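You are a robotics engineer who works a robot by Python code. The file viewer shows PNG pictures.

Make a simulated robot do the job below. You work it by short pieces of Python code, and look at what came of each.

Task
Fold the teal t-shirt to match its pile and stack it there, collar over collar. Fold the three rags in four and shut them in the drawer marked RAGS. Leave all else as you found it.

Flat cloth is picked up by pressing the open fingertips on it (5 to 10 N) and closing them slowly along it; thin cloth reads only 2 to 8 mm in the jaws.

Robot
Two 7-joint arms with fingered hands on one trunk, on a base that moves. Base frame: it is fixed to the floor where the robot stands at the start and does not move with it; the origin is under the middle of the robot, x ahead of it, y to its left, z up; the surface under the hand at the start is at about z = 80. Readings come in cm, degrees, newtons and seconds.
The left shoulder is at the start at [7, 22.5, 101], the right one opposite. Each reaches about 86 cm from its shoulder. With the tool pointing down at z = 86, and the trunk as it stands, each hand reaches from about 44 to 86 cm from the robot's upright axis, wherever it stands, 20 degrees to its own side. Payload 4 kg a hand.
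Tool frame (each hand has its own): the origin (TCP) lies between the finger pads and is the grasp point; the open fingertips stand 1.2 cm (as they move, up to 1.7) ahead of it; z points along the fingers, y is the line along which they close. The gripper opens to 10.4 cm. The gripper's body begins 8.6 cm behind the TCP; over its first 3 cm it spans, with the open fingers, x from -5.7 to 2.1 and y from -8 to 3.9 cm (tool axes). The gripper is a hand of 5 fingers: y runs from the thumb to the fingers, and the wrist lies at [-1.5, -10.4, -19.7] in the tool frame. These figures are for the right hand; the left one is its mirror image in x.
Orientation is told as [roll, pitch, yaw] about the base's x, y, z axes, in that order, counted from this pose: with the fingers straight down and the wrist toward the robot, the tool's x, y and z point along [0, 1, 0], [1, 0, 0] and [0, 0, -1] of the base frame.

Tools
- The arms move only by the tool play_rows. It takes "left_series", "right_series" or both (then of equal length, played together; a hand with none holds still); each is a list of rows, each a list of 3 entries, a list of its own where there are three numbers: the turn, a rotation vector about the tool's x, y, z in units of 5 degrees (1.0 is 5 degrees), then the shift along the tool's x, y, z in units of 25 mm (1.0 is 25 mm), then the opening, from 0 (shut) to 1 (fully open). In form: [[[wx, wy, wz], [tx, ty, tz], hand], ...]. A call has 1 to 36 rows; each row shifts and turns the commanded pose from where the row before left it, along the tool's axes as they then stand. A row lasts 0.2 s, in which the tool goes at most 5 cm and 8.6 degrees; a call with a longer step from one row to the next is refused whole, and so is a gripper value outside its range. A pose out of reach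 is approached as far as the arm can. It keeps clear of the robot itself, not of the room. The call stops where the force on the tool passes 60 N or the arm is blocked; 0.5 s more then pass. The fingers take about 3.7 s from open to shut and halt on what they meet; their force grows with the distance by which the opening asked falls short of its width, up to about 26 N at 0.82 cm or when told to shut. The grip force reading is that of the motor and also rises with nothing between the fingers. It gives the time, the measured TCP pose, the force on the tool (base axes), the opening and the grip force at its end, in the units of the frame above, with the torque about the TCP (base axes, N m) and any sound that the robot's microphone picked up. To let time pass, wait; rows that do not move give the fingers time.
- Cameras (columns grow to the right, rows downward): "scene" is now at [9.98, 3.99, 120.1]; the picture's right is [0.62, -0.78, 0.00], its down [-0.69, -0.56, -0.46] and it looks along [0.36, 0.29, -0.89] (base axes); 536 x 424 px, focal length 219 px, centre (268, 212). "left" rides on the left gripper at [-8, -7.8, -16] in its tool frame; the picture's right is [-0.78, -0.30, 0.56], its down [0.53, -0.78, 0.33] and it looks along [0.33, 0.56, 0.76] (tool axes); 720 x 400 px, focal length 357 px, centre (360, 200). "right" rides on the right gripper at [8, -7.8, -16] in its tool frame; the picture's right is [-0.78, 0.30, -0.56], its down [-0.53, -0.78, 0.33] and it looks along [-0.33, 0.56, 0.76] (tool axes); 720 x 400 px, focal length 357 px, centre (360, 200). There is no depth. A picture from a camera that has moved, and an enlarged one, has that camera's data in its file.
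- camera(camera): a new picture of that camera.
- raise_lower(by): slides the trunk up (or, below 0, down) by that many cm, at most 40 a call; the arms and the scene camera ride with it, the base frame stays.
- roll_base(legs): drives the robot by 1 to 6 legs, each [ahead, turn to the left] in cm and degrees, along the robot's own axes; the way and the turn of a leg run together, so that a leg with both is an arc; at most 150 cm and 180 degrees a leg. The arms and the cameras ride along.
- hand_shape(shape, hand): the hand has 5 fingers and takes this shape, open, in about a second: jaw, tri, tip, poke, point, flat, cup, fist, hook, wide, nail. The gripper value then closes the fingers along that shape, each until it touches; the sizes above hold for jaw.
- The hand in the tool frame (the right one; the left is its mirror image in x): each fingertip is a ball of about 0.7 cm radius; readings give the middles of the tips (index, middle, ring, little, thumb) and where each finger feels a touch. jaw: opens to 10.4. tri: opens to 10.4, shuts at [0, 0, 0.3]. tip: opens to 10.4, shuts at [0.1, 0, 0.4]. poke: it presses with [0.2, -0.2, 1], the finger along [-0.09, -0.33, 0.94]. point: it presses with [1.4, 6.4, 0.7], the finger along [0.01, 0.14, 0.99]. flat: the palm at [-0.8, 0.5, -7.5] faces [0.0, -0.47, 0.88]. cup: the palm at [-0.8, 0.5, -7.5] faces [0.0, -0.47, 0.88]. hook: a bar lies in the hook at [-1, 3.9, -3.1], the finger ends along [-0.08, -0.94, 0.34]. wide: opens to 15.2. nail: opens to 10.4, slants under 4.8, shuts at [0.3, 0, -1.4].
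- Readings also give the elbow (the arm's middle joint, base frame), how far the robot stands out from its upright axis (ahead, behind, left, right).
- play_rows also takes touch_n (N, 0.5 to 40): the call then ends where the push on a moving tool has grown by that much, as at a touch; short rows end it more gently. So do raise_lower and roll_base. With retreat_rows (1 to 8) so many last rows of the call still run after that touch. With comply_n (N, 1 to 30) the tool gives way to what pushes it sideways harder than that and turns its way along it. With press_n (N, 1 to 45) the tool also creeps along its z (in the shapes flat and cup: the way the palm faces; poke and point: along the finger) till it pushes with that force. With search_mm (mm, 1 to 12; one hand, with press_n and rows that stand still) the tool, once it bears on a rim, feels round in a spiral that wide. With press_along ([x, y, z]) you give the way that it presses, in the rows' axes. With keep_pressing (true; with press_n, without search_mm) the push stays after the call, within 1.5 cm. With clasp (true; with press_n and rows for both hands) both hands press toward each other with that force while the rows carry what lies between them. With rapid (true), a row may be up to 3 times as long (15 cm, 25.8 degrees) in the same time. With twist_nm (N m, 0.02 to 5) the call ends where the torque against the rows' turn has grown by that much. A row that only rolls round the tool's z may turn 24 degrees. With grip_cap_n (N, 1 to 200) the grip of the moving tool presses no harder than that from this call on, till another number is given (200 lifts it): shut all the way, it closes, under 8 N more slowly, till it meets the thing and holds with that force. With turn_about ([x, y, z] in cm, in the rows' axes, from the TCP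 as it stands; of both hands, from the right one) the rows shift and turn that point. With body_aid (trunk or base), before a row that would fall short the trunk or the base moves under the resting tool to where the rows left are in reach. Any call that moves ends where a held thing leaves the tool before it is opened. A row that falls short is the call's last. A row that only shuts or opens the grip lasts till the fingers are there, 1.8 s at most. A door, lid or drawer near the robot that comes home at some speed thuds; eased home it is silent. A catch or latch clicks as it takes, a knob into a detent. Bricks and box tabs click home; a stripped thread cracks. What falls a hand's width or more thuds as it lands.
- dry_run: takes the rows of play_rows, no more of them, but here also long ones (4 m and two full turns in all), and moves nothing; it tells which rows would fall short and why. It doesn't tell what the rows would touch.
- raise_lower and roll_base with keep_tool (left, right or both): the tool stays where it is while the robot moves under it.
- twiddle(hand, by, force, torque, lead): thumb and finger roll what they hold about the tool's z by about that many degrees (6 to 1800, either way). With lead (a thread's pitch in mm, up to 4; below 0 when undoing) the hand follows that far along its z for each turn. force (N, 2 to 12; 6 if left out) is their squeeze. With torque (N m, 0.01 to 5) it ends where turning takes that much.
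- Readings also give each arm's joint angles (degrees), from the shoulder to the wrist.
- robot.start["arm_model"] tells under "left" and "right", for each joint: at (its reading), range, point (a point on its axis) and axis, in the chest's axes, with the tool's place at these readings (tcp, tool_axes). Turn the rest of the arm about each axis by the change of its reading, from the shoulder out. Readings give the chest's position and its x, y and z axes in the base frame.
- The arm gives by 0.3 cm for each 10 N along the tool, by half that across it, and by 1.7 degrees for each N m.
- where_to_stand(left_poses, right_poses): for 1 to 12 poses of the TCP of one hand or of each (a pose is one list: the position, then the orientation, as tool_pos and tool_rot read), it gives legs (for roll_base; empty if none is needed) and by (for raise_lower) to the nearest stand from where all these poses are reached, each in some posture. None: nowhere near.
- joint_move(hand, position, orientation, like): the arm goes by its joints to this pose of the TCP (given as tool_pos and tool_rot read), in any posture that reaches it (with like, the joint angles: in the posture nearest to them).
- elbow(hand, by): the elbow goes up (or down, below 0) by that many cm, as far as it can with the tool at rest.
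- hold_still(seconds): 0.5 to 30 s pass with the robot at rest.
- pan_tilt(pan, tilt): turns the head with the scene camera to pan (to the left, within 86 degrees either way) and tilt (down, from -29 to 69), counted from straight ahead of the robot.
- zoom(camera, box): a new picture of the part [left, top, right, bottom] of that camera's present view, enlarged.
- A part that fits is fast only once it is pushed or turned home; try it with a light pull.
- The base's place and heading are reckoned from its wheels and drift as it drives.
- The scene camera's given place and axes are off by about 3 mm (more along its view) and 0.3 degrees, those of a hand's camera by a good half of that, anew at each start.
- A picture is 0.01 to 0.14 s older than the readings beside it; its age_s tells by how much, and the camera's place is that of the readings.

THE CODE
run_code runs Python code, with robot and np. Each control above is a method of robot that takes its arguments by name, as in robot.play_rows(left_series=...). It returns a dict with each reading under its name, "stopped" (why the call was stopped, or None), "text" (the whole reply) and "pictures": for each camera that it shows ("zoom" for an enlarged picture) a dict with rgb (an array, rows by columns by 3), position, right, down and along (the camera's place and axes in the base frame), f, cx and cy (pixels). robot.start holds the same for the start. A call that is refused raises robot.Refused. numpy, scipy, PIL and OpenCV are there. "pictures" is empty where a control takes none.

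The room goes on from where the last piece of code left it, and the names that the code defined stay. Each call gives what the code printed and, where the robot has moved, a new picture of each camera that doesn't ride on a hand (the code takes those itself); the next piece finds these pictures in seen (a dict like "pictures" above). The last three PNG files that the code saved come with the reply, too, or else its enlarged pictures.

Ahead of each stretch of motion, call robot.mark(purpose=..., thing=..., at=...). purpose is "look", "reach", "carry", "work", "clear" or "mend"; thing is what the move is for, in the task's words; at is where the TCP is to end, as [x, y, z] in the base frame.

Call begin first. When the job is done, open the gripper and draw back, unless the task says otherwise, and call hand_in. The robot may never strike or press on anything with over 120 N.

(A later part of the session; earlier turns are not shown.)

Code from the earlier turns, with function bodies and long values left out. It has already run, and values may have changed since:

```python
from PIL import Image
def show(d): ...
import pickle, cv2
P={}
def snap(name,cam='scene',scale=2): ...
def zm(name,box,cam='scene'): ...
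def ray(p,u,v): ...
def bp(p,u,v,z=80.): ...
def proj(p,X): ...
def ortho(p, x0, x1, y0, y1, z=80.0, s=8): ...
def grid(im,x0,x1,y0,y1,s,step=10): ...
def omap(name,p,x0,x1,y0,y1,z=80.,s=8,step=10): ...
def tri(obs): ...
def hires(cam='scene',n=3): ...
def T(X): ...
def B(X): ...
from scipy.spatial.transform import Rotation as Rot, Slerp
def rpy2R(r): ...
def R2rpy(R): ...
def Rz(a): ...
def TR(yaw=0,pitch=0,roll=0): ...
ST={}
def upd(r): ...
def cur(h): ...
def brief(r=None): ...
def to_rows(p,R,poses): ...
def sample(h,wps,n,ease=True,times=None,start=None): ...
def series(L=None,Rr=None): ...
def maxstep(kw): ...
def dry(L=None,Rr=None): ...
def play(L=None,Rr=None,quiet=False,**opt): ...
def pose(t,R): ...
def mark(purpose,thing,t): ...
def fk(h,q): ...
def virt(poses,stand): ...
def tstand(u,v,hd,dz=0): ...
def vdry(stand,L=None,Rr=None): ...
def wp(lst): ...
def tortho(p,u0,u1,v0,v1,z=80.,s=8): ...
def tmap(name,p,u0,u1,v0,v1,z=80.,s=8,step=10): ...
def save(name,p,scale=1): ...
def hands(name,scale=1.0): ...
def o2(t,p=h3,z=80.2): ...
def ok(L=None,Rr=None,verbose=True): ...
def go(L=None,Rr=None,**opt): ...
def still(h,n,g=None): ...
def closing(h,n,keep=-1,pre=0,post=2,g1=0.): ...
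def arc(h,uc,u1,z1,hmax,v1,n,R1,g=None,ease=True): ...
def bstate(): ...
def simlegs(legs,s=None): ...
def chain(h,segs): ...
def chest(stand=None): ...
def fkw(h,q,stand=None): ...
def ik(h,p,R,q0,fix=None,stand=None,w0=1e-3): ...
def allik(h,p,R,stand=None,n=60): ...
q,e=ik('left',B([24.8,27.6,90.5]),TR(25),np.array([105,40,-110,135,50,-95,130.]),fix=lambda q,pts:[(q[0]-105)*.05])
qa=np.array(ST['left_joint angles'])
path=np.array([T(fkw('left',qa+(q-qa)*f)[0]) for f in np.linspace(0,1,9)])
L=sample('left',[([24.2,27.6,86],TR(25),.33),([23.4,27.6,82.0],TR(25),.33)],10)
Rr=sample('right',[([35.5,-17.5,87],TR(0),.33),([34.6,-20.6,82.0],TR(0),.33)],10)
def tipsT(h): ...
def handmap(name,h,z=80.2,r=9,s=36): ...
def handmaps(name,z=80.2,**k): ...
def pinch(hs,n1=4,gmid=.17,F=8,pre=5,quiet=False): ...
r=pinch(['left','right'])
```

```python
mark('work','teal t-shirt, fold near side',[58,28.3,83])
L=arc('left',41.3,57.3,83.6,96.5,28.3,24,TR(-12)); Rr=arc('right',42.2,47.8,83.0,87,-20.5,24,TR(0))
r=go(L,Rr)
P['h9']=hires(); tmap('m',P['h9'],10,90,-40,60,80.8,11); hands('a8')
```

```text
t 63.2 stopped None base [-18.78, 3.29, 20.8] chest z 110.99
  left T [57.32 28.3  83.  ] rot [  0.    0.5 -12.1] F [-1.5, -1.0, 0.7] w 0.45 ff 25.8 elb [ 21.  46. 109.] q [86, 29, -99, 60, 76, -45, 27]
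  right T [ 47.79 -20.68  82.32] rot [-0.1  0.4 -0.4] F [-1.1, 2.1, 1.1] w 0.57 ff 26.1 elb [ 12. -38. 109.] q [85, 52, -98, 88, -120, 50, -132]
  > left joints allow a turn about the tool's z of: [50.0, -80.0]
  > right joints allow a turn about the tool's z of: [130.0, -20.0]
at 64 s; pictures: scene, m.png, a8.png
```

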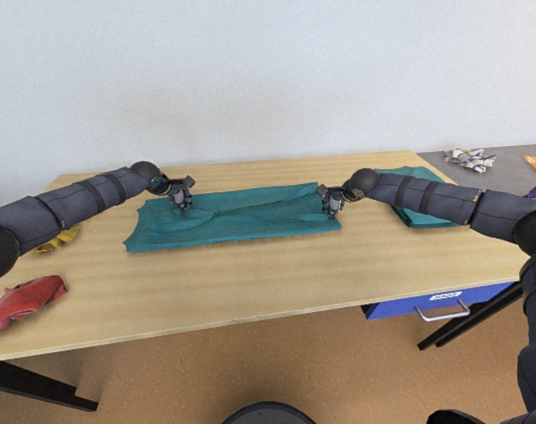

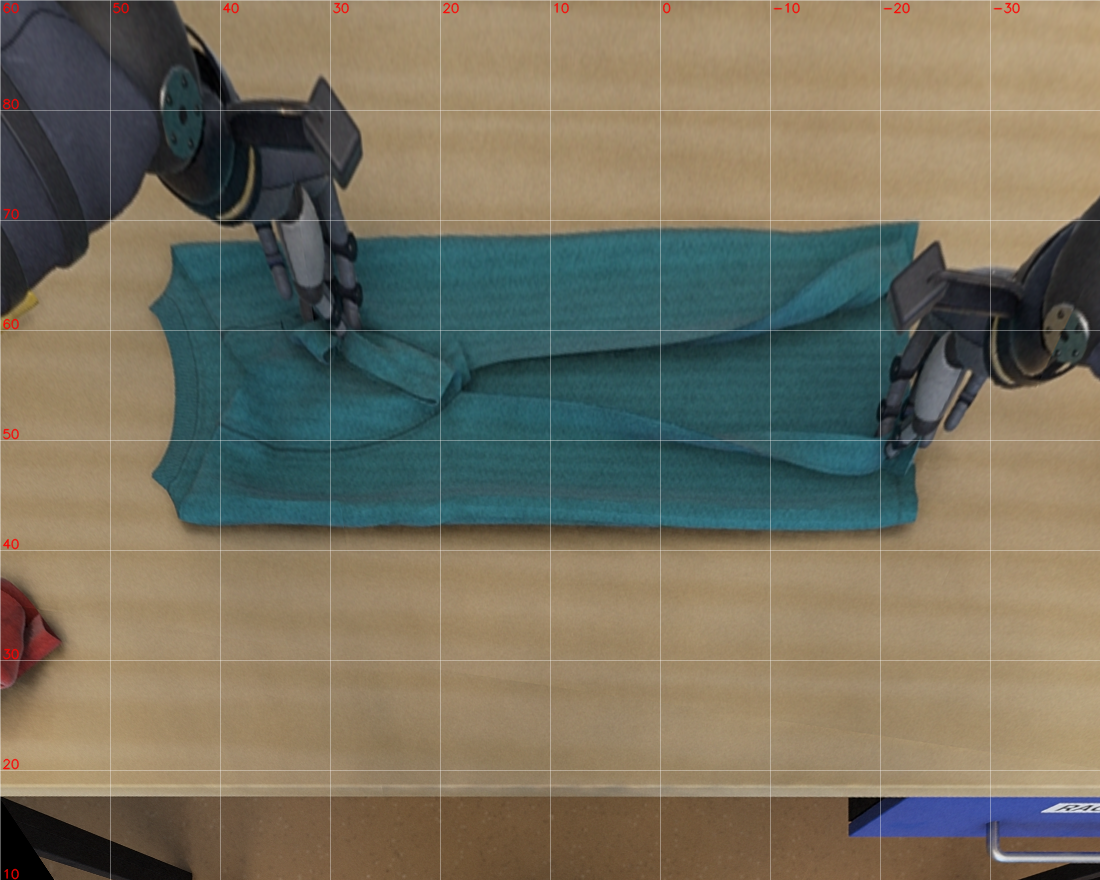

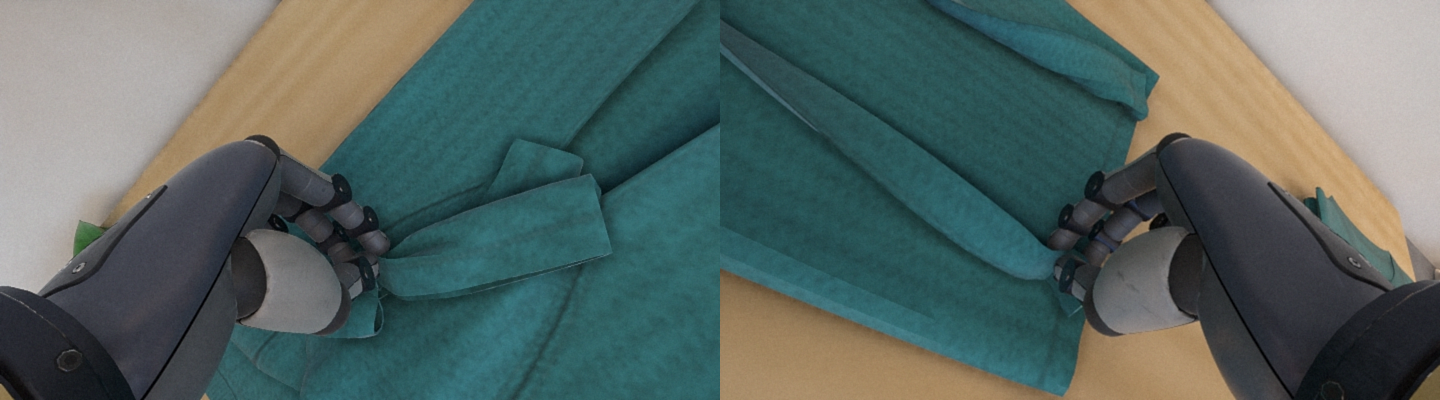

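```python
r=go(sample('left',[([55.0,28.3,82.6],TR(-12))],4),sample('right',[([47.2,-20.6,82.1],TR(0))],4))
P['h9']=hires(); tmap('m',P['h9'],30,80,-30,55,80.8,14,5);
```

```text
t 64.9 stopped None base [-18.78, 3.29, 20.8] chest z 111.15
  left T [55.05 28.29 82.64] rot [  0.   -0.1 -12.1] F [2.4, 0.6, 1.0] w 0.45 ff 26.0 elb [ 20.  48. 109.] q [87, 33, -101, 69, 72, -44, 35]
  right T [ 47.14 -20.52  82.09] rot [-0.1  0.4  0.1] F [-1.6, 1.7, 0.6] w 0.57 ff 26.5 elb [ 11. -38. 109.] q [85, 53, -99, 90, -121, 50, -131]
  > left joints allow a turn about the tool's z of: [60.0, -90.0]
  > right joints allow a turn about the tool's z of: [130.0, -20.0]
at 65 s; pictures: scene, m.png
```

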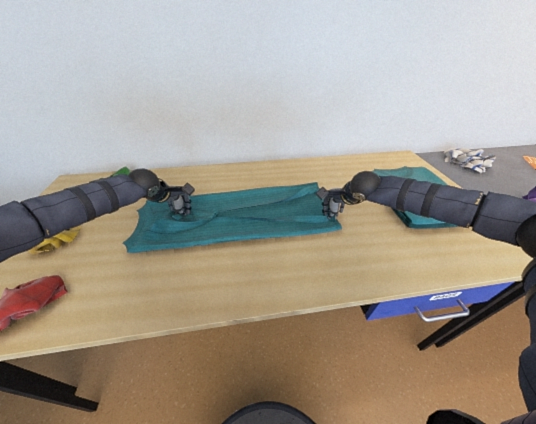

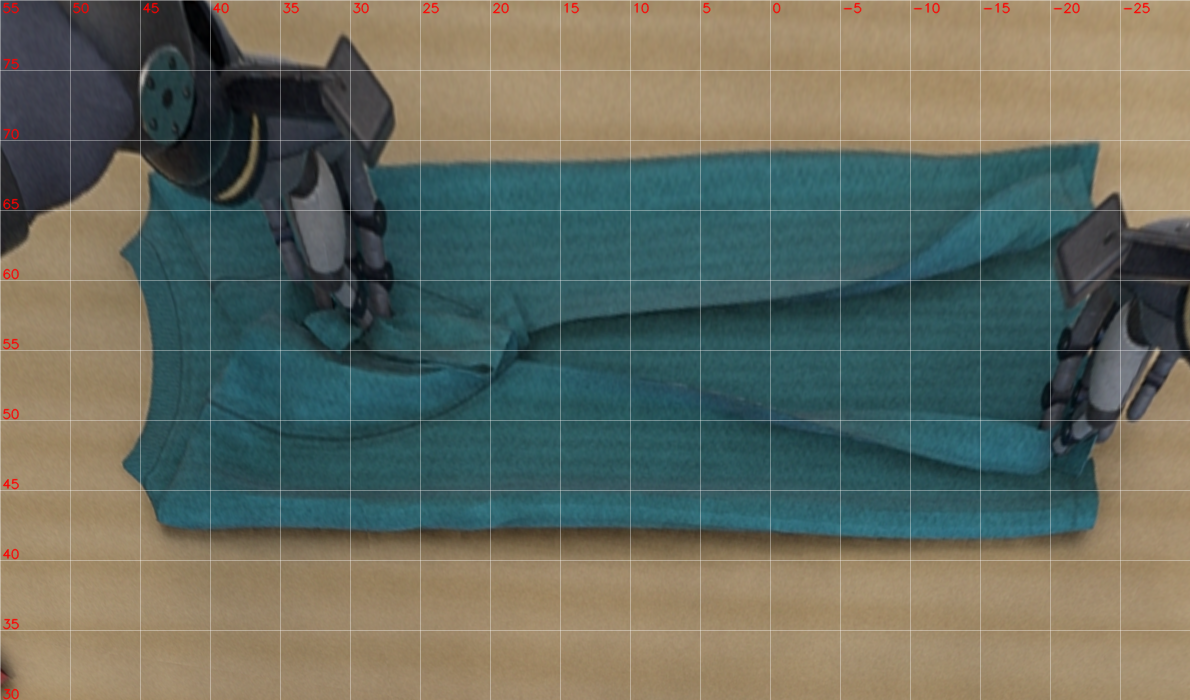

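```python
mark('clear','teal t-shirt',[56,26,93])
L=sample('left',[([57.4,28.3,82.9],None,0),([58.0,28.3,83.4],None,.3),([57,27,88],TR(-18),.36),([54,24,94],TR(-35),.36)],17,ease=False,times=[3,9,13,17])
Rr=sample('right',[([47.6,-20.5,82.3],None,0),([48.0,-20.5,82.8],None,.3),([46,-20,88],TR(8),.36),([40,-18,94],TR(25),.36)],17,ease=False,times=[3,9,13,17])
r=go(L,Rr)
P['h10']=hires(); tmap('m',P['h10'],30,80,-30,55,80.8,14,5); hands('a9')
```

```text
t 69.3 stopped None base [-18.78, 3.29, 20.8] chest z 111.19
  left T [53.92 23.95 94.03] rot [ -0.   -0.1 -34.8] F [-0.3, -0.6, -1.9] w 3.68 ff 0.1 elb [ 20.  48. 113.] q [93, 32, -91, 67, 92, -55, 1]
  right T [ 39.98 -18.06  93.99] rot [ 0.   0.2 25.1] F [-0.5, 1.2, -1.0] w 3.62 ff 0.0 elb [  6. -42. 113.] q [97, 64, -94, 104, -97, 56, -163]
  > left joints allow a turn about the tool's z of: [50.0, -120.0]
  > right joints allow a turn about the tool's z of: [350.0, 0.0]
at 69 s; pictures: scene, m.png, a9.png
```

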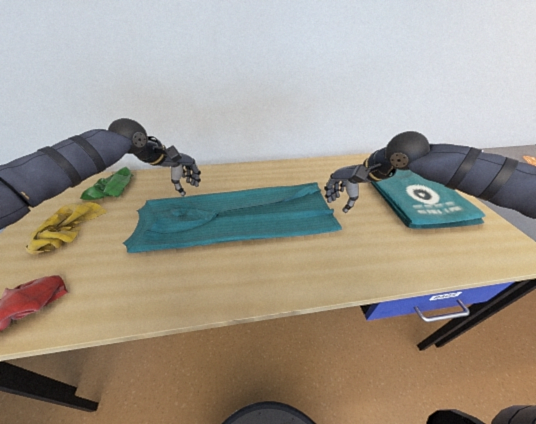

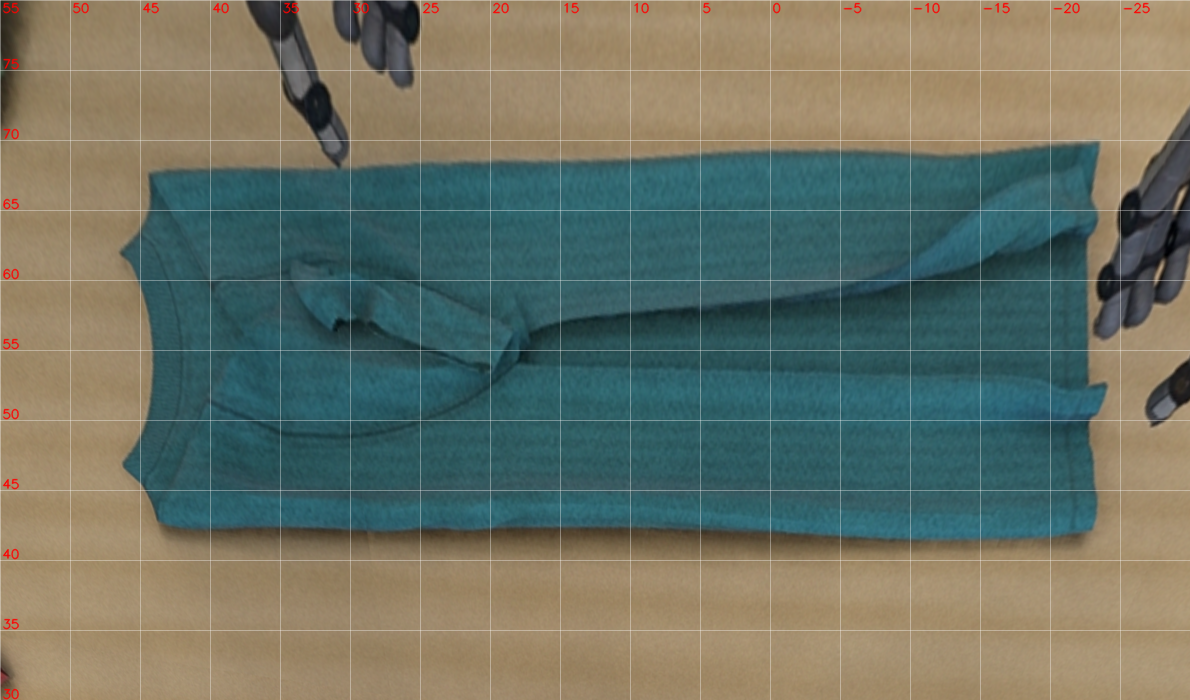

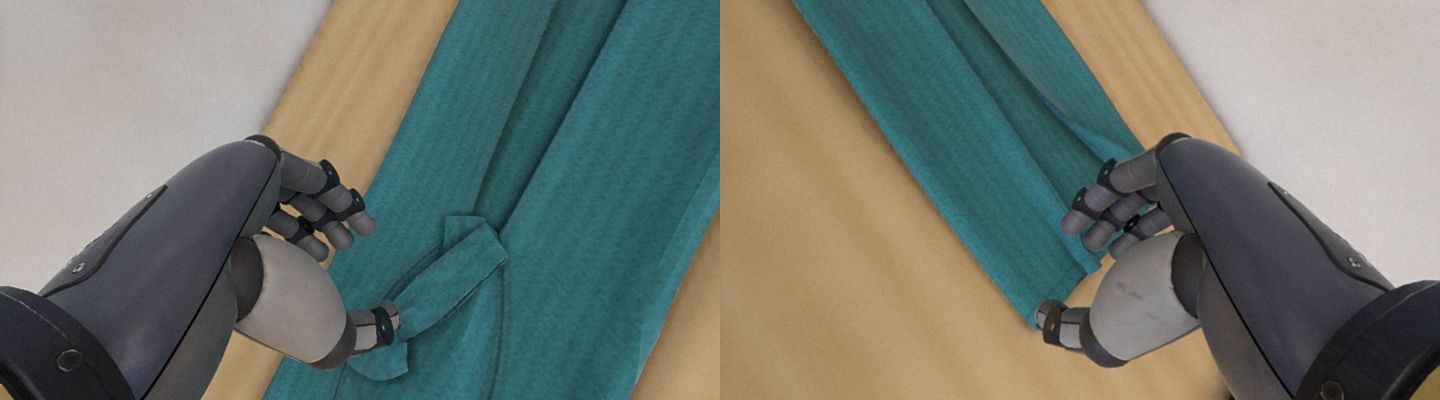

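```python
def Ru(a): # rotation about table u axis
    return Rot.from_rotvec(B([1,0,0])*np.radians(a)).as_matrix()
def Rv(a):
    return Rot.from_rotvec(B([0,1,0])*np.radians(a)).as_matrix()
WR={'left':np.array([1.5,-10.4,-19.7]),'right':np.array([-1.5,-10.4,-19.7])}
def sh(h,s): # shoulder, table frame; s=(u,v,hd,chest z)
    return np.array([s[0],s[1],s[3]])+Rz(s[2])@np.array([7,22.5 if h=='left' else -22.5,0])
def wd(h,t,R,s): return np.linalg.norm(T(B(t)+R@WR[h])-sh(h,s))
def keys(yr,pe):
    return [('left',[67,-19.9,81.3],TR(-90)),('left',[67,12,108],Ru(pe/2)@TR(-90)),('left',[66,41.5,83],Ru(pe)@TR(-90)),('left',[66,15,82],TR(-90)),
            ('right',[44.3,-19.9,81.3],TR(yr)),('right',[44.3,12,108],Ru(pe/2)@TR(yr)),('right',[44.3,41.5,83],Ru(pe)@TR(yr)),('right',[44.3,15,82],TR(-75))]
print(T(Ru(30)@TR(-90)[:,2]))
for yr in (90,-90,-60):
  for pe in (0,30,45):
    best=[]
    for u in(0,2):
      for v in range(0,36,2):
        for hd in range(-40,1,5):
          for cz in (101,106,111):
            d=[wd(h,t,R,(u,v,hd,cz)) for h,t,R in keys(yr,pe)]; best.append((max(d),u,v,hd,cz,np.round(d).tolist()))
    best.sort(); print(yr,pe,best[0]); print('      ',[b for b in best if b[1]==0 and b[4]==111][0])
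```

```text
[ 0.    0.5  -0.87]
90 0 (np.float64(62.94818040983524), 2, 20, -40, 101, [63.0, 55.0, 50.0, 46.0, 60.0, 59.0, 62.0, 54.0])
       (np.float64(65.21635751581074), 0, 20, -40, 111, [65.0, 52.0, 52.0, 49.0, 63.0, 57.0, 65.0, 57.0])
90 30 (np.float64(60.344871050643995), 2, 16, -40, 101, [60.0, 56.0, 47.0, 46.0, 58.0, 58.0, 60.0, 56.0])
       (np.float64(63.50583326853918), 0, 14, -35, 111, [63.0, 54.0, 51.0, 50.0, 58.0, 55.0, 64.0, 59.0])
90 45 (np.float64(60.33723165086541), 2, 16, -40, 101, [60.0, 57.0, 46.0, 46.0, 58.0, 57.0, 60.0, 56.0])
       (np.float64(63.92547409171249), 0, 14, -35, 111, [63.0, 55.0, 50.0, 50.0, 58.0, 54.0, 64.0, 59.0])
-90 0 (np.float64(68.57300638113443), 2, 28, -40, 101, [69.0, 57.0, 47.0, 48.0, 52.0, 59.0, 68.0, 51.0])
       (np.float64(70.660859567854), 0, 28, -40, 111, [71.0, 55.0, 50.0, 51.0, 55.0, 57.0, 70.0, 53.0])
-90 30 (np.float64(64.3407529972215), 2, 22, -40, 101, [64.0, 58.0, 46.0, 47.0, 51.0, 60.0, 64.0, 53.0])
       (np.float64(66.5290856275624), 0, 22, -40, 111, [67.0, 55.0, 48.0, 49.0, 54.0, 58.0, 66.0, 56.0])
-90 45 (np.float64(62.94818040983524), 2, 20, -40, 101, [63.0, 58.0, 46.0, 46.0, 51.0, 60.0, 62.0, 54.0])
       (np.float64(65.0638851280904), 0, 18, -40, 111, [64.0, 55.0, 48.0, 49.0, 53.0, 58.0, 65.0, 58.0])
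-60 0 (np.float64(65.69905106261531), 2, 24, -40, 101, [66.0, 56.0, 48.0, 47.0, 47.0, 55.0, 65.0, 52.0])
       (np.float64(67.87536505425966), 0, 24, -40, 111, [68.0, 53.0, 51.0, 50.0, 50.0, 53.0, 67.0, 55.0])
-60 30 (np.float64(61.87668068689516), 2, 18, -40, 106, [62.0, 54.0, 47.0, 46.0, 46.0, 54.0, 62.0, 55.0])
       (np.float64(63.93924726504496), 0, 18, -40, 111, [64.0, 54.0, 49.0, 49.0, 49.0, 54.0, 64.0, 58.0])
-60 45 (np.float64(60.33723165086541), 2, 16, -40, 101, [60.0, 57.0, 46.0, 46.0, 45.0, 56.0, 60.0, 56.0])
       (np.float64(62.699931371661606), 0, 16, -40, 111, [63.0, 54.0, 49.0, 49.0, 48.0, 53.0, 62.0, 59.0])
at 69 s; pictures: none, as the robot has not moved
```

```python
K=[('left',[66.7,-19.9,81.6],TR(-78)),('left',[66,41.5,83.5],Ru(25)@TR(-95)),('left',[66,15,82],TR(-90)),
   ('right',[44.3,-19.9,81.6],TR(82)),('right',[44.3,41.5,83.5],Ru(25)@TR(85)),('right',[44.3,15,82],TR(-75))]
best=[]
for v in range(6,22):
  for hd in range(-45,-14,3):
    d=[wd(h,t,R,(2.5,v,hd,111)) for h,t,R in K]; best.append((round(max(d),1),v,hd,np.round(d).tolist()))
best.sort(); print(*best[:8],sep='\n')
s=tstand(2.5,14,-36,0)
for h,t,R in K:
    sols=allik(h,B(t),R,s,25); print(h,t)
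    for q in sols:
        if 40<q[0]<130 and q[1]<90: print('    ',q.round(0),T(fkw(h,q,s)[2][3]).round(0))
```

```text
(np.float64(60.1), 19, -42, [60.0, 47.0, 46.0, 60.0, 60.0, 55.0])
(np.float64(60.2), 17, -39, [60.0, 48.0, 47.0, 57.0, 60.0, 56.0])
(np.float64(60.3), 14, -33, [60.0, 50.0, 48.0, 54.0, 60.0, 56.0])
(np.float64(60.4), 15, -36, [60.0, 49.0, 47.0, 55.0, 60.0, 56.0])
(np.float64(60.4), 16, -36, [60.0, 49.0, 47.0, 56.0, 60.0, 56.0])
(np.float64(60.5), 12, -30, [60.0, 51.0, 49.0, 52.0, 61.0, 57.0])
(np.float64(60.5), 18, -42, [59.0, 48.0, 46.0, 59.0, 60.0, 56.0])
(np.float64(60.5), 18, -39, [61.0, 48.0, 47.0, 58.0, 60.0, 55.0])
left [66.7, -19.9, 81.6]
     [ 58.   9. -29.  53.  46. -70. -25.] [47. 15. 95.]
     [ 61. -21.  39.  53. -13. -80. -57.] [38.  3. 97.]
     [  62.   14.  -44.   53. -122.   65.  160.] [49. 16. 97.]
     [ 62. -22.  42.  53. 164.  79. 121.] [38.  3. 98.]
     [ 72.  20. -71.  53.  79. -54. -15.] [ 52.  18. 102.]
     [  87.   21. -105.   53.  108.  -39.  -16.] [ 53.  18. 109.]
     [  95.   17. -126.   53.  -49.   31.  156.] [ 52.  16. 113.]
     [102. -19. 147.  53.  87.  46.  96.] [ 41.   2. 116.]
left [66, 41.5, 83.5]
     [ 74.  11.  85.  86. 110. 109.  27.] [ 51.  17. 102.]
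     [  91.   12.  101.   86.  -89.  -91. -157.] [ 52.  16. 111.]
     [ 92.  12. 102.  86.  90.  90.  23.] [ 52.  17. 112.]
     [117.  23. 124.  86.  59.  63.  31.] [ 52.  24. 124.]
left [66, 15, 82]
     [ 73. -12.  86.  93. 135. 115.  53.] [ 44.   5. 102.]
     [ 74.  76. -87.  92. 114. -50. -51.] [ 47.  48. 109.]
     [ 87. -11. 102.  93. 120. 104.  44.] [ 45.   5. 109.]
     [ 84.  76. -99.  93. 117. -48. -52.] [ 48.  48. 110.]
     [ 101.   75. -120.   93.  124.  -44.  -55.] [ 48.  47. 112.]
     [  99.   -7.  117.   93.  -73.  -92. -141.] [ 46.   7. 115.]
     [120.  13. 147.  93.  78.  61.  38.] [ 49.  18. 126.]
right [44.3, -19.9, 81.6]
     [  56.   12.  -44.   69. -100.   98.  106.] [ 14. -29.  94.]
     [ 64.  18. -61.  69. -85.  88. 107.] [ 14. -32.  98.]
     [ 75.  21. -82.  69. 112. -76. -76.] [ 14. -34. 103.]
     [  89.   20. -107.   69.  -45.   65.   96.] [ 15. -35. 110.]
right [44.3, 41.5, 83.5]
right [44.3, 15, 82]
at 69 s; pictures: none, as the robot has not moved
```

```python
def show_ik(h,t,R,s,n=25):
    sols=allik(h,B(t),R,s,n); print(h,t)
    for q in sols:
        if 30<q[0]<150 and q[1]<90: print('    ',q.round(0),T(fkw(h,q,s)[2][3]).round(0))
s=tstand(2.5,14,-5,0)
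show_ik('right',[44.3,41.5,83.5],Ru(20)@TR(90),s)
show_ik('right',[44.3,12,108],Ru(10)@TR(90),s)
show_ik('right',[44.3,15,82],TR(-85),s)
show_ik('left',[66,41.5,83.5],Ru(20)@TR(-90),s)
s=tstand(2.5,14,-33,0)
show_ik('right',[44.3,0,106],Ru(10)@TR(90),s)
show_ik('right',[44.3,15,82],TR(-85),s)
```

```text
right [44.3, 41.5, 83.5]
     [ 34. -23. -45.  76.  47. -70. -40.] [26.  4. 87.]
     [ 50. -12. -67.  76.  66. -53. -27.] [33. -3. 92.]
     [  92.  -13. -117.   76.  141.  -10.  -46.] [ 40.  -3. 112.]
     [  99.  -17. -125.   76. -157.   -9.  -98.] [ 39.  -0. 115.]
     [ 102.  -19. -129.   76.   43.   11.   65.] [ 39.   1. 116.]
     [ 107.  -23. -135.   76. -114.  -16. -130.] [ 38.   3. 118.]
right [44.3, 12, 108]
     [  62.   -0.  -19.  106.   80. -115.  -13.] [ 37. -11.  97.]
     [  62.   -0.  -19.  106. -100.  115.  167.] [ 37. -11.  97.]
     [ 69.  15. -34. 106.  93. -97. -12.] [ 37. -19. 101.]
     [ 80.  27. -51. 106. 104. -81. -15.] [ 36. -25. 107.]
     [ 89.  32. -63. 106. 112. -71. -18.] [ 35. -27. 112.]
     [111.  36. -90. 106. 131. -55. -29.] [ 32. -29. 121.]
     [ 140.   28. -127.  106.   -8.   41.  118.] [ 26. -25. 133.]
     [ 149.   19. -141.  106. -164.  -42.  -81.] [ 24. -20. 138.]
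right [44.3, 15, 82]
     [  86.   -9. -102.   86.  -97.  115.   -5.] [ 40.  -5. 108.]
     [ 102.  -15. -119.   86.  -78.   96.   -6.] [ 39.  -2. 117.]
     [ 115.  -23. -131.   86.  -62.   82.  -11.] [ 36.   3. 122.]
left [66, 41.5, 83.5]
     [  53.   17.   -2.   62.   31. -115.  -84.] [39. 43. 94.]
     [  54.   20.   -7.   62. -143.  113.   99.] [39. 44. 94.]
     [ 68.  40. -57.  62. -98.  91. 111.] [ 38.  53. 102.]
     [ 88. -16.  97.  62. 101.  94.  49.] [ 43.  26. 110.]
     [  89.  -16.   99.   62.  -81.  -92. -132.] [ 43.  26. 110.]
     [ 101.   40. -123.   62.  128.  -66.  -76.] [ 39.  53. 115.]
     [103.  -9. 129.  62.  73.  76.  50.] [ 43.  29. 117.]
     [ 110.   33. -147.   62.  -30.   59.   95.] [ 40.  50. 119.]
right [44.3, 0, 106]
     [  67.  -13.  -26.   80.   82. -115.  -41.] [ 26. -18. 100.]
     [ 67. -13. -26.  80. -98. 115. 139.] [ 26. -18. 100.]
     [ 83.   6. -57.  80. 113. -88. -44.] [ 23. -28. 108.]
     [ 87.   8. -63.  80. -62.  84. 134.] [ 22. -29. 110.]
     [109.  12. -95.  80. -30.  67. 117.] [ 19. -30. 122.]
     [ 117.   11. -106.   80.  -18.   64.  109.] [ 18. -28. 126.]
     [ 125.    7. -119.   80.   -3.   62.   98.] [ 18. -26. 129.]
     [ 132.    3. -130.   80.   12.   63.   88.] [ 17. -23. 132.]
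     [ 137.   -2. -138.   80. -157.  -65.  -99.] [ 17. -20. 134.]
right [44.3, 15, 82]
at 69 s; pictures: none, as the robot has not moved
```

```python
legs=[[18.8,16],[0,-47]]; print(simlegs(legs))
mark('reach','teal t-shirt, hem corners',[66.7,-19.9,82])
t0=ST['t']; r=robot.roll_base(legs=legs); brief(r); print(bstate())
r=robot.pan_tilt(pan=10,tilt=48); upd(r)
qa=np.array(ST['right_joint angles'])
for q1 in (85,100):
    q,e=ik('right',B([44.3,-21,92]),TR(82),np.array([q1,25,-90,85,112,-70,-60.]),fix=lambda q,pts:[(q[0]-q1)*.05]); print(q.round(0),e.round(2))
    print(np.array([T(fkw('right',qa+(q-qa)*f)[0]) for f in np.linspace(0,1,9)]).round(0).tolist())
```

```text
[  2.26  12.34 -31.4 ]
t 73.6 stopped None base [-3.38, 11.79, -10.7] chest z 111.19
  left T [ 68.91 -12.54  94.04] rot [  0.   -0.1 -66.2] F [-0.4, -0.3, -0.1] w 3.68 ff 0.2 elb [ 52.  25. 113.] q [93, 32, -91, 67, 91, -55, 1]
  right T [ 35.21 -41.24  93.97] rot [ 0.1 -0.1 -6.4] F [-1.3, 1.8, 1.1] w 3.62 ff 0.1 elb [ -6. -44. 113.] q [96, 64, -94, 104, -97, 56, -162]
[  1.11  12.21 -31.9 ]
[ 85.  27. -81.  75. 118. -81. -67.] 0.0
[[35.0, -41.0, 94.0], [42.0, -31.0, 100.0], [48.0, -28.0, 110.0], [53.0, -31.0, 117.0], [57.0, -39.0, 118.0], [59.0, -43.0, 110.0], [57.0, -41.0, 100.0], [52.0, -32.0, 92.0], [44.0, -21.0, 92.0]]
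[ 100.   26. -106.   75.  138.  -69.  -76.] 0.0
[[35.0, -41.0, 94.0], [41.0, -31.0, 99.0], [47.0, -27.0, 108.0], [53.0, -30.0, 114.0], [57.0, -37.0, 114.0], [59.0, -41.0, 107.0], [57.0, -40.0, 98.0], [51.0, -32.0, 91.0], [44.0, -21.0, 92.0]]
at 75 s; pictures: scene
```

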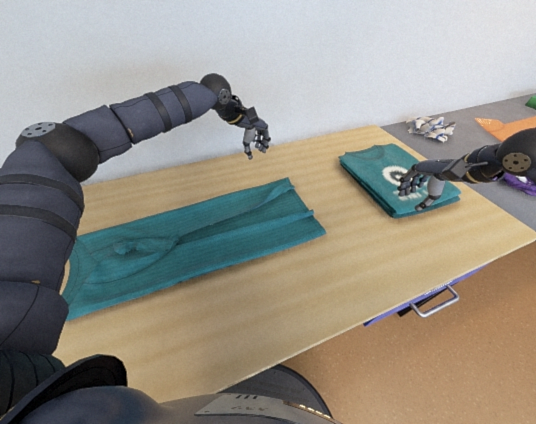

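```python
P['h11']=hires()
q,e=ik('right',B([44.3,-21,92]),TR(82),np.array([92,25,-90,85,112,-70,-60.]),fix=lambda q,pts:[(q[0]-92)*.05]); print(q.round(0))
ps=pose([44.3,-21,92],TR(82))
mark('reach','teal t-shirt, hem corners',[44.3,-19.9,82])
try:
    r=robot.joint_move(hand='right',position=ps[:3],orientation=ps[3:],like=q.round(1).tolist()); brief(r)
except robot.Refused as ex: print('refused',ex)
tmap('m',P['h11'],30,80,-80,55,80.8,11,5);
```

```text
[ 92.  27. -92.  75. 127. -75. -71.]
t 80.3 stopped None base [-3.38, 11.79, -10.7] chest z 111.22
  left T [ 68.92 -12.57  94.02] rot [ -0.1  -0.1 -66.2] F [0.0, 0.4, -0.6] w 3.68 ff 0.1 elb [ 52.  25. 113.] q [93, 32, -90, 67, 91, -55, 1]
  right T [ 44.33 -21.    92.03] rot [ 0.  0. 82.] F [0.1, 1.4, 0.2] w 3.62 ff 0.0 elb [ 14. -38. 112.] q [92, 27, -92, 75, 126, -75, -71]
at 80 s; pictures: scene, m.png
```

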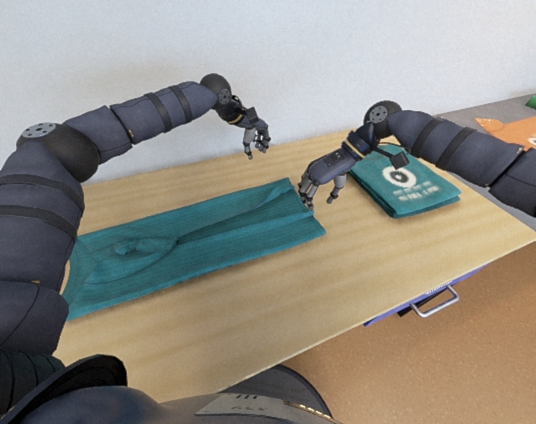

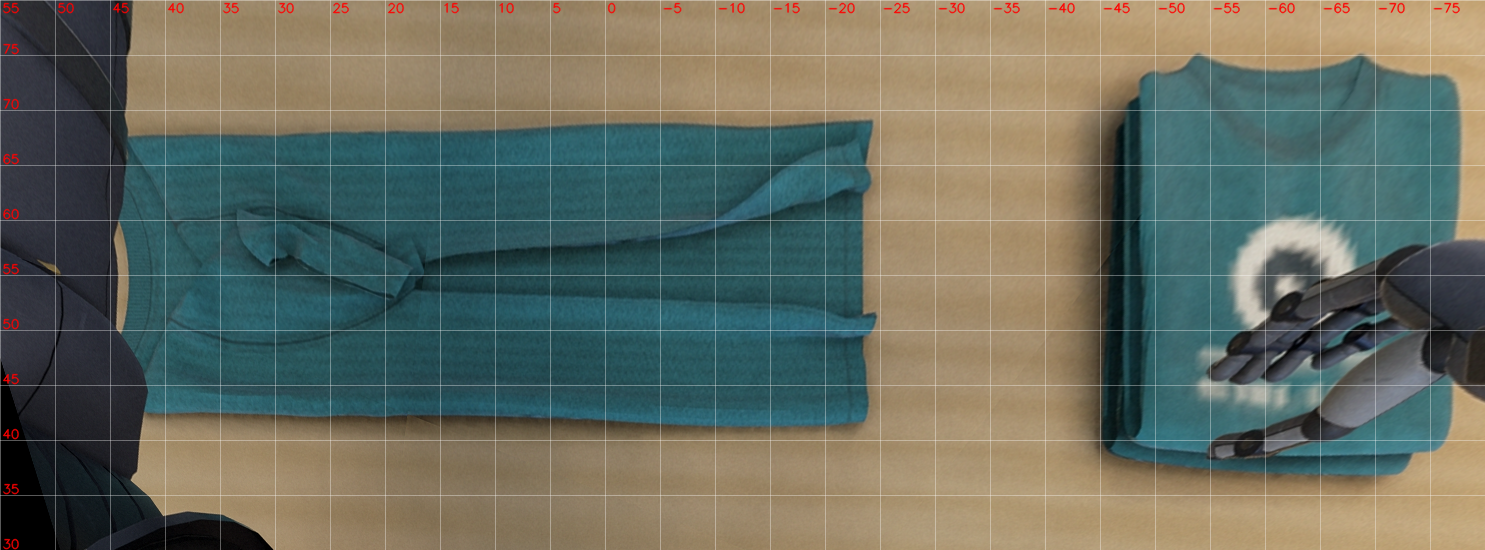

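```python
L=sample('left',[([66.3,-19,87],TR(-82),.37),([65.9,-20.1,82.9],TR(-84),.37)],9); Rr=sample('right',[([43.9,-20.2,86.5],TR(86),.37),([43.8,-20.1,82.9],TR(86),.37)],9)
r=go(L,Rr); hands('a10'); handmaps('hm',80.6)
```

```text
t 82.6 stopped None base [-3.38, 11.79, -10.7] chest z 111.19
  left T [ 65.9  -20.    82.95] rot [  0.    0.2 -83.8] F [0.0, -0.3, -0.8] w 3.71 ff 0.1 elb [ 50.  17. 106.] q [80, 16, -86, 47, 99, -51, -28]
  right T [ 43.75 -20.12  82.84] rot [ 0.1  0.  85.9] F [0.4, 1.9, 1.6] w 3.69 ff 0.0 elb [ 15. -38. 107.] q [83, 26, -94, 74, 122, -71, -78]
  > left joints allow a turn about the tool's z of: [20.0, -110.0]
  > right joints allow a turn about the tool's z of: [50.0, -110.0]
at 83 s; pictures: scene, a10.png, hm.png
```

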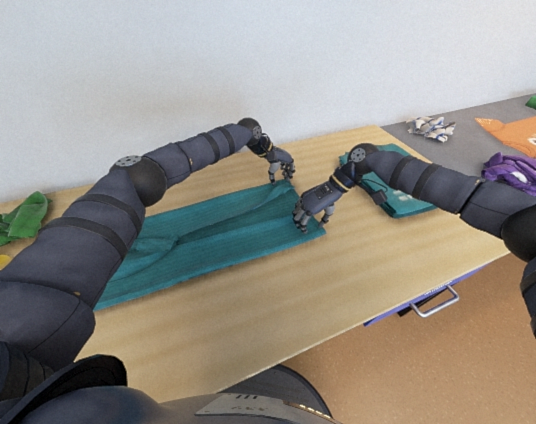

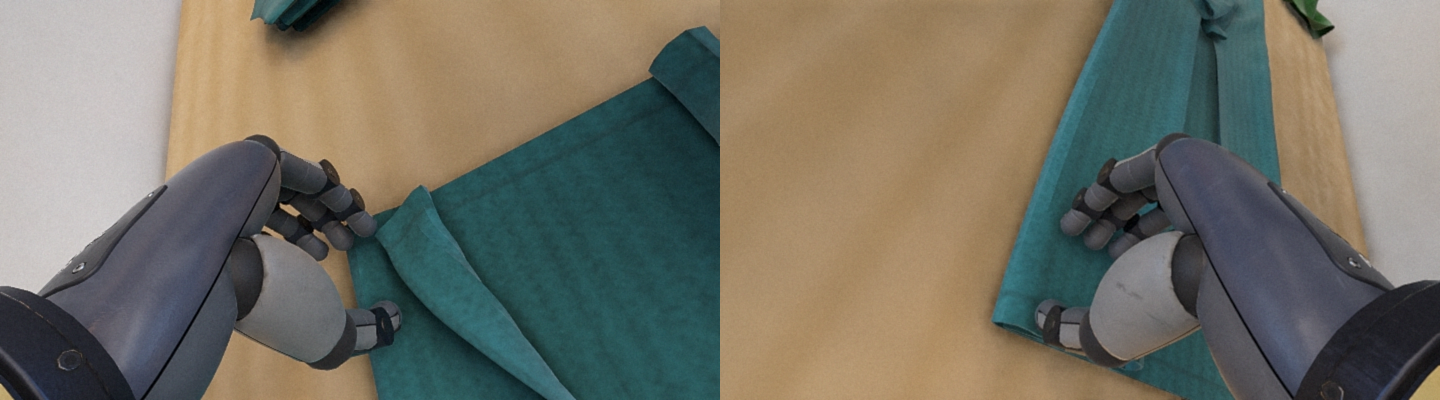

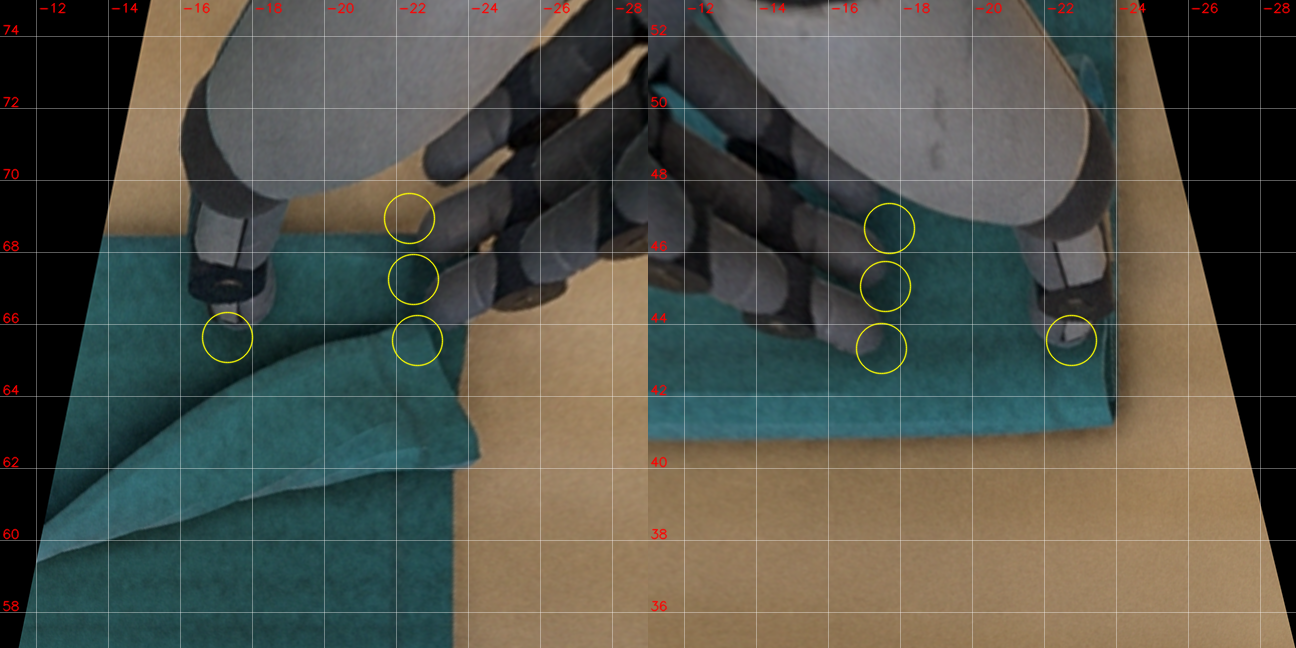

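```python
r=go(sample('left',[([66.2,-20.3,82.2],TR(-84))],2),sample('right',[([43.6,-20.2,82.2],TR(86))],2),quiet=True)
r=pinch(['left','right'],n1=5)
hands('a11')
P['h12']=hires(); tmap('m',P['h12'],30,80,-35,55,80.8,13,5);
```

```text
pressed [('left', 81.57, [-0.5, 0.6, 7.2]), ('right', 81.55, [-0.7, 0.9, 7.0])]
half [('left', 81.42, 1.54, [1.3, 0.1, 5.4]), ('right', 81.38, 1.74, [-0.7, 1.7, 7.0])]
t 89.8 stopped None base [-3.39, 11.79, -10.7] chest z 111.2
  left T [ 66.01 -20.49  81.4 ] rot [  0.   -0.9 -84.2] F [-3.0, 0.9, 9.6] w 0.57 ff 25.9 elb [ 49.  16. 105.] q [78, 15, -84, 43, 100, -50, -32]
  right T [ 43.62 -19.98  81.47] rot [-0.3 -0.3 86. ] F [1.0, 2.1, 8.0] w 0.77 ff 26.1 elb [ 15. -37. 106.] q [81, 25, -94, 73, 122, -70, -80]
  > left_mean force: [-0.13, -0.07, 8.08]
  > right_mean force: [-0.14, 2.12, 7.95]
  > left joints allow a turn about the tool's z of: [10.0, -110.0]
  > right joints allow a turn about the tool's z of: [50.0, -110.0]
left [[-0.28, 0.93, 0.34], [1.14, 0.56, 0.18], [2.79, 0.48, 0.1], [4.27, 0.66, -1.26], [0.18, 0.52, -0.33]]
right [[0.61, 1.31, 0.4], [-1.01, 1.2, 0.36], [-2.74, 0.93, 0.07], [-4.3, 0.97, -1.24], [-0.05, -0.48, 0.06]]
at 90 s; pictures: scene, a11.png, m.png
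```

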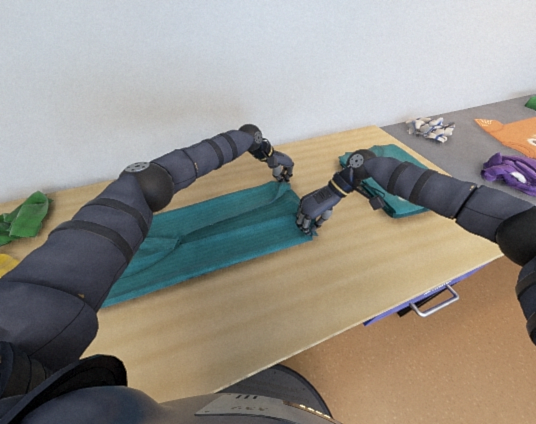

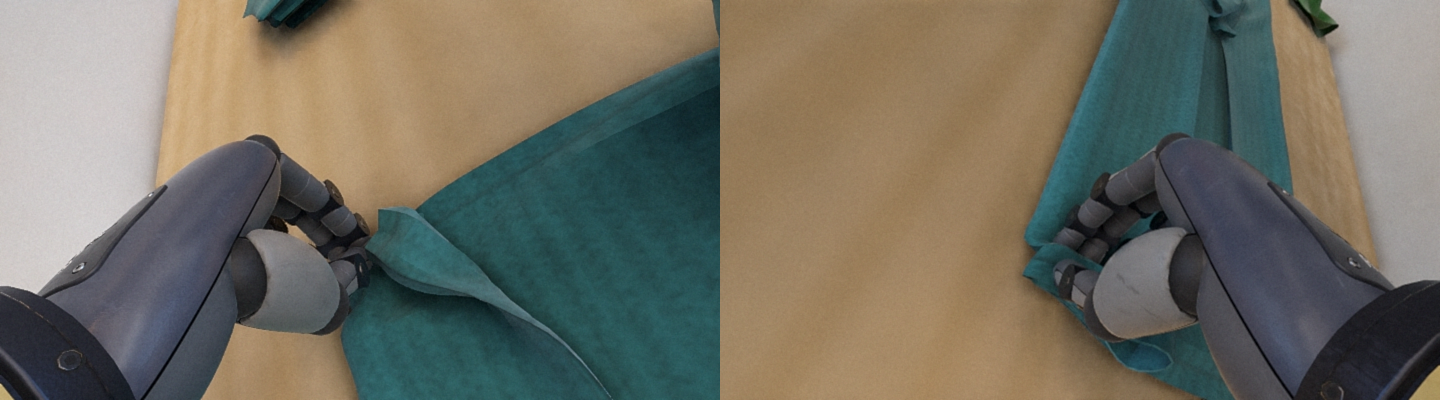

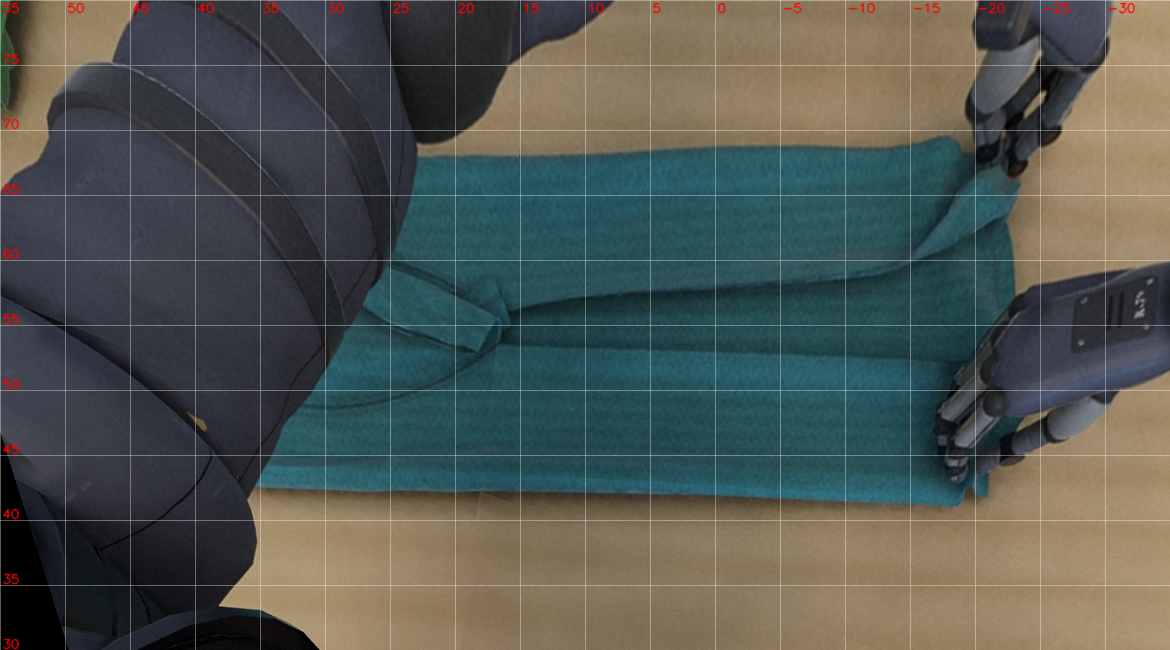

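```python
zm('z1',[290,170,470,350],'left')
mark('work','teal t-shirt, fold hem to collar',[66,12,108])
r=go(sample('left',[([66,-20.0,85.3],TR(-84))],4),sample('right',[([43.6,-19.6,85.3],TR(86))],4))
print(ST['left_fingertips'],ST['right_fingertips'])
zm('z2',[290,170,470,350],'left'); zm('z3',[240,140,360,250]);
```

```text
t 91.2 stopped stopped in row 4 (left hand): the held thing left the tool; the commanded pose is now the measured one base [-3.38, 11.79, -10.7] chest z 111.2
  left T [ 66.21 -19.92  84.49] rot [  0.2   0.8 -84.2] F [1.0, 0.2, -1.0] w 0.0 ff 9.0 elb [ 50.  17. 107.] q [81, 16, -84, 46, 98, -53, -28]
  right T [ 43.61 -19.81  84.73] rot [ 0.3  0.4 85.9] F [-1.5, 1.5, -0.1] w 0.31 ff 25.7 elb [ 15. -38. 108.] q [84, 26, -92, 75, 122, -72, -76]
  > left joints allow a turn about the tool's z of: [20.0, -110.0]
  > right joints allow a turn about the tool's z of: [220.0, -110.0]
  > stopped in row 4 (left hand): the held thing left the tool; the commanded pose is now the measured one
[[-0.68, 0.41, 0.39], [1.24, 0.37, 0.39], [2.82, -0.06, -0.01], [4.25, 0.29, -1.19], [0.16, 1.18, -0.25]] [[0.55, 0.77, 0.3], [-1.21, 1.3, 0.48], [-2.65, 0.46, 0.11], [-4.32, 0.57, -1.24], [-0.51, -0.02, -0.11]]
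at 91 s; pictures: scene, z1.png, z2.png, z3.png
```

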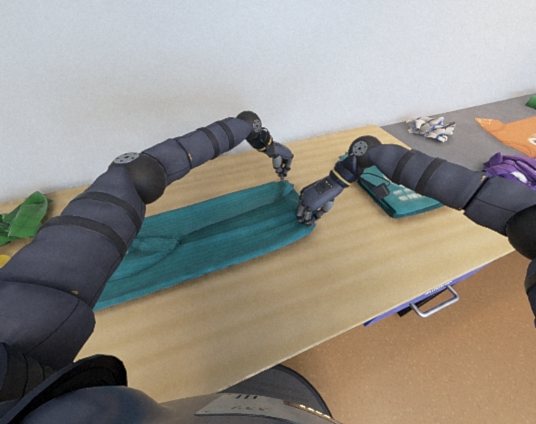

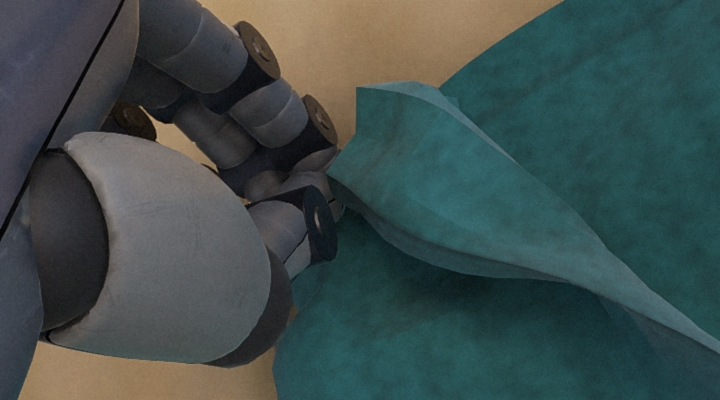

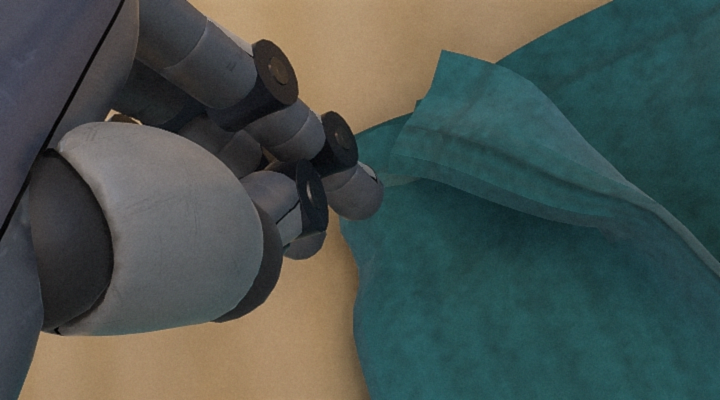

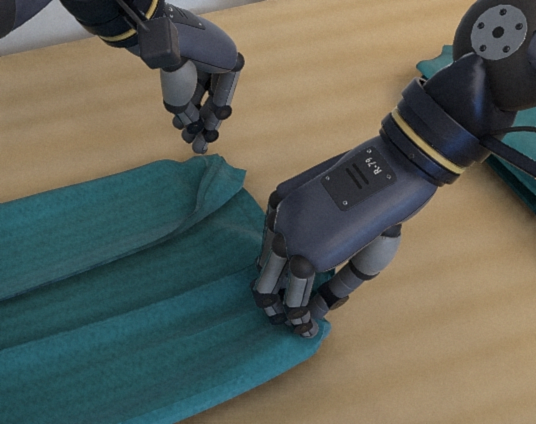

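```python
mark('mend','teal t-shirt, far hem corner',[66,-18,81.6])
r=go(sample('left',[([66.0,-18.3,84.3],TR(-86,3),.48)],10,ease=False),None)
print(ST['left_fingertips'])
handmap('hm','left',80.8); zm('z2',[250,130,550,370],'left'); zm('z3',[250,150,330,230]);
```

```text
t 93.9 stopped None base [-3.38, 11.79, -10.7] chest z 111.2
  left T [ 65.95 -18.33  84.32] rot [ -0.   -2.8 -85.8] F [-0.7, -0.6, -0.2] w 4.69 ff 0.1 elb [ 51.  20. 106.] q [79, 22, -82, 54, 98, -51, -30]
  right T [ 43.62 -19.8   84.69] rot [ 0.3  0.4 85.9] F [-1.6, 1.4, 0.0] w 0.25 ff 26.3 elb [ 15. -38. 108.] q [84, 26, -92, 75, 122, -72, -76]
  > left joints allow a turn about the tool's z of: [20.0, -130.0]
[[-0.55, 3.08, 0.39], [1.09, 3.17, 0.46], [2.82, 3.19, 0.0], [4.33, 3.36, -1.24], [-0.02, -3.25, 0.32]]
at 94 s; pictures: scene, hm.png, z2.png, z3.png
```

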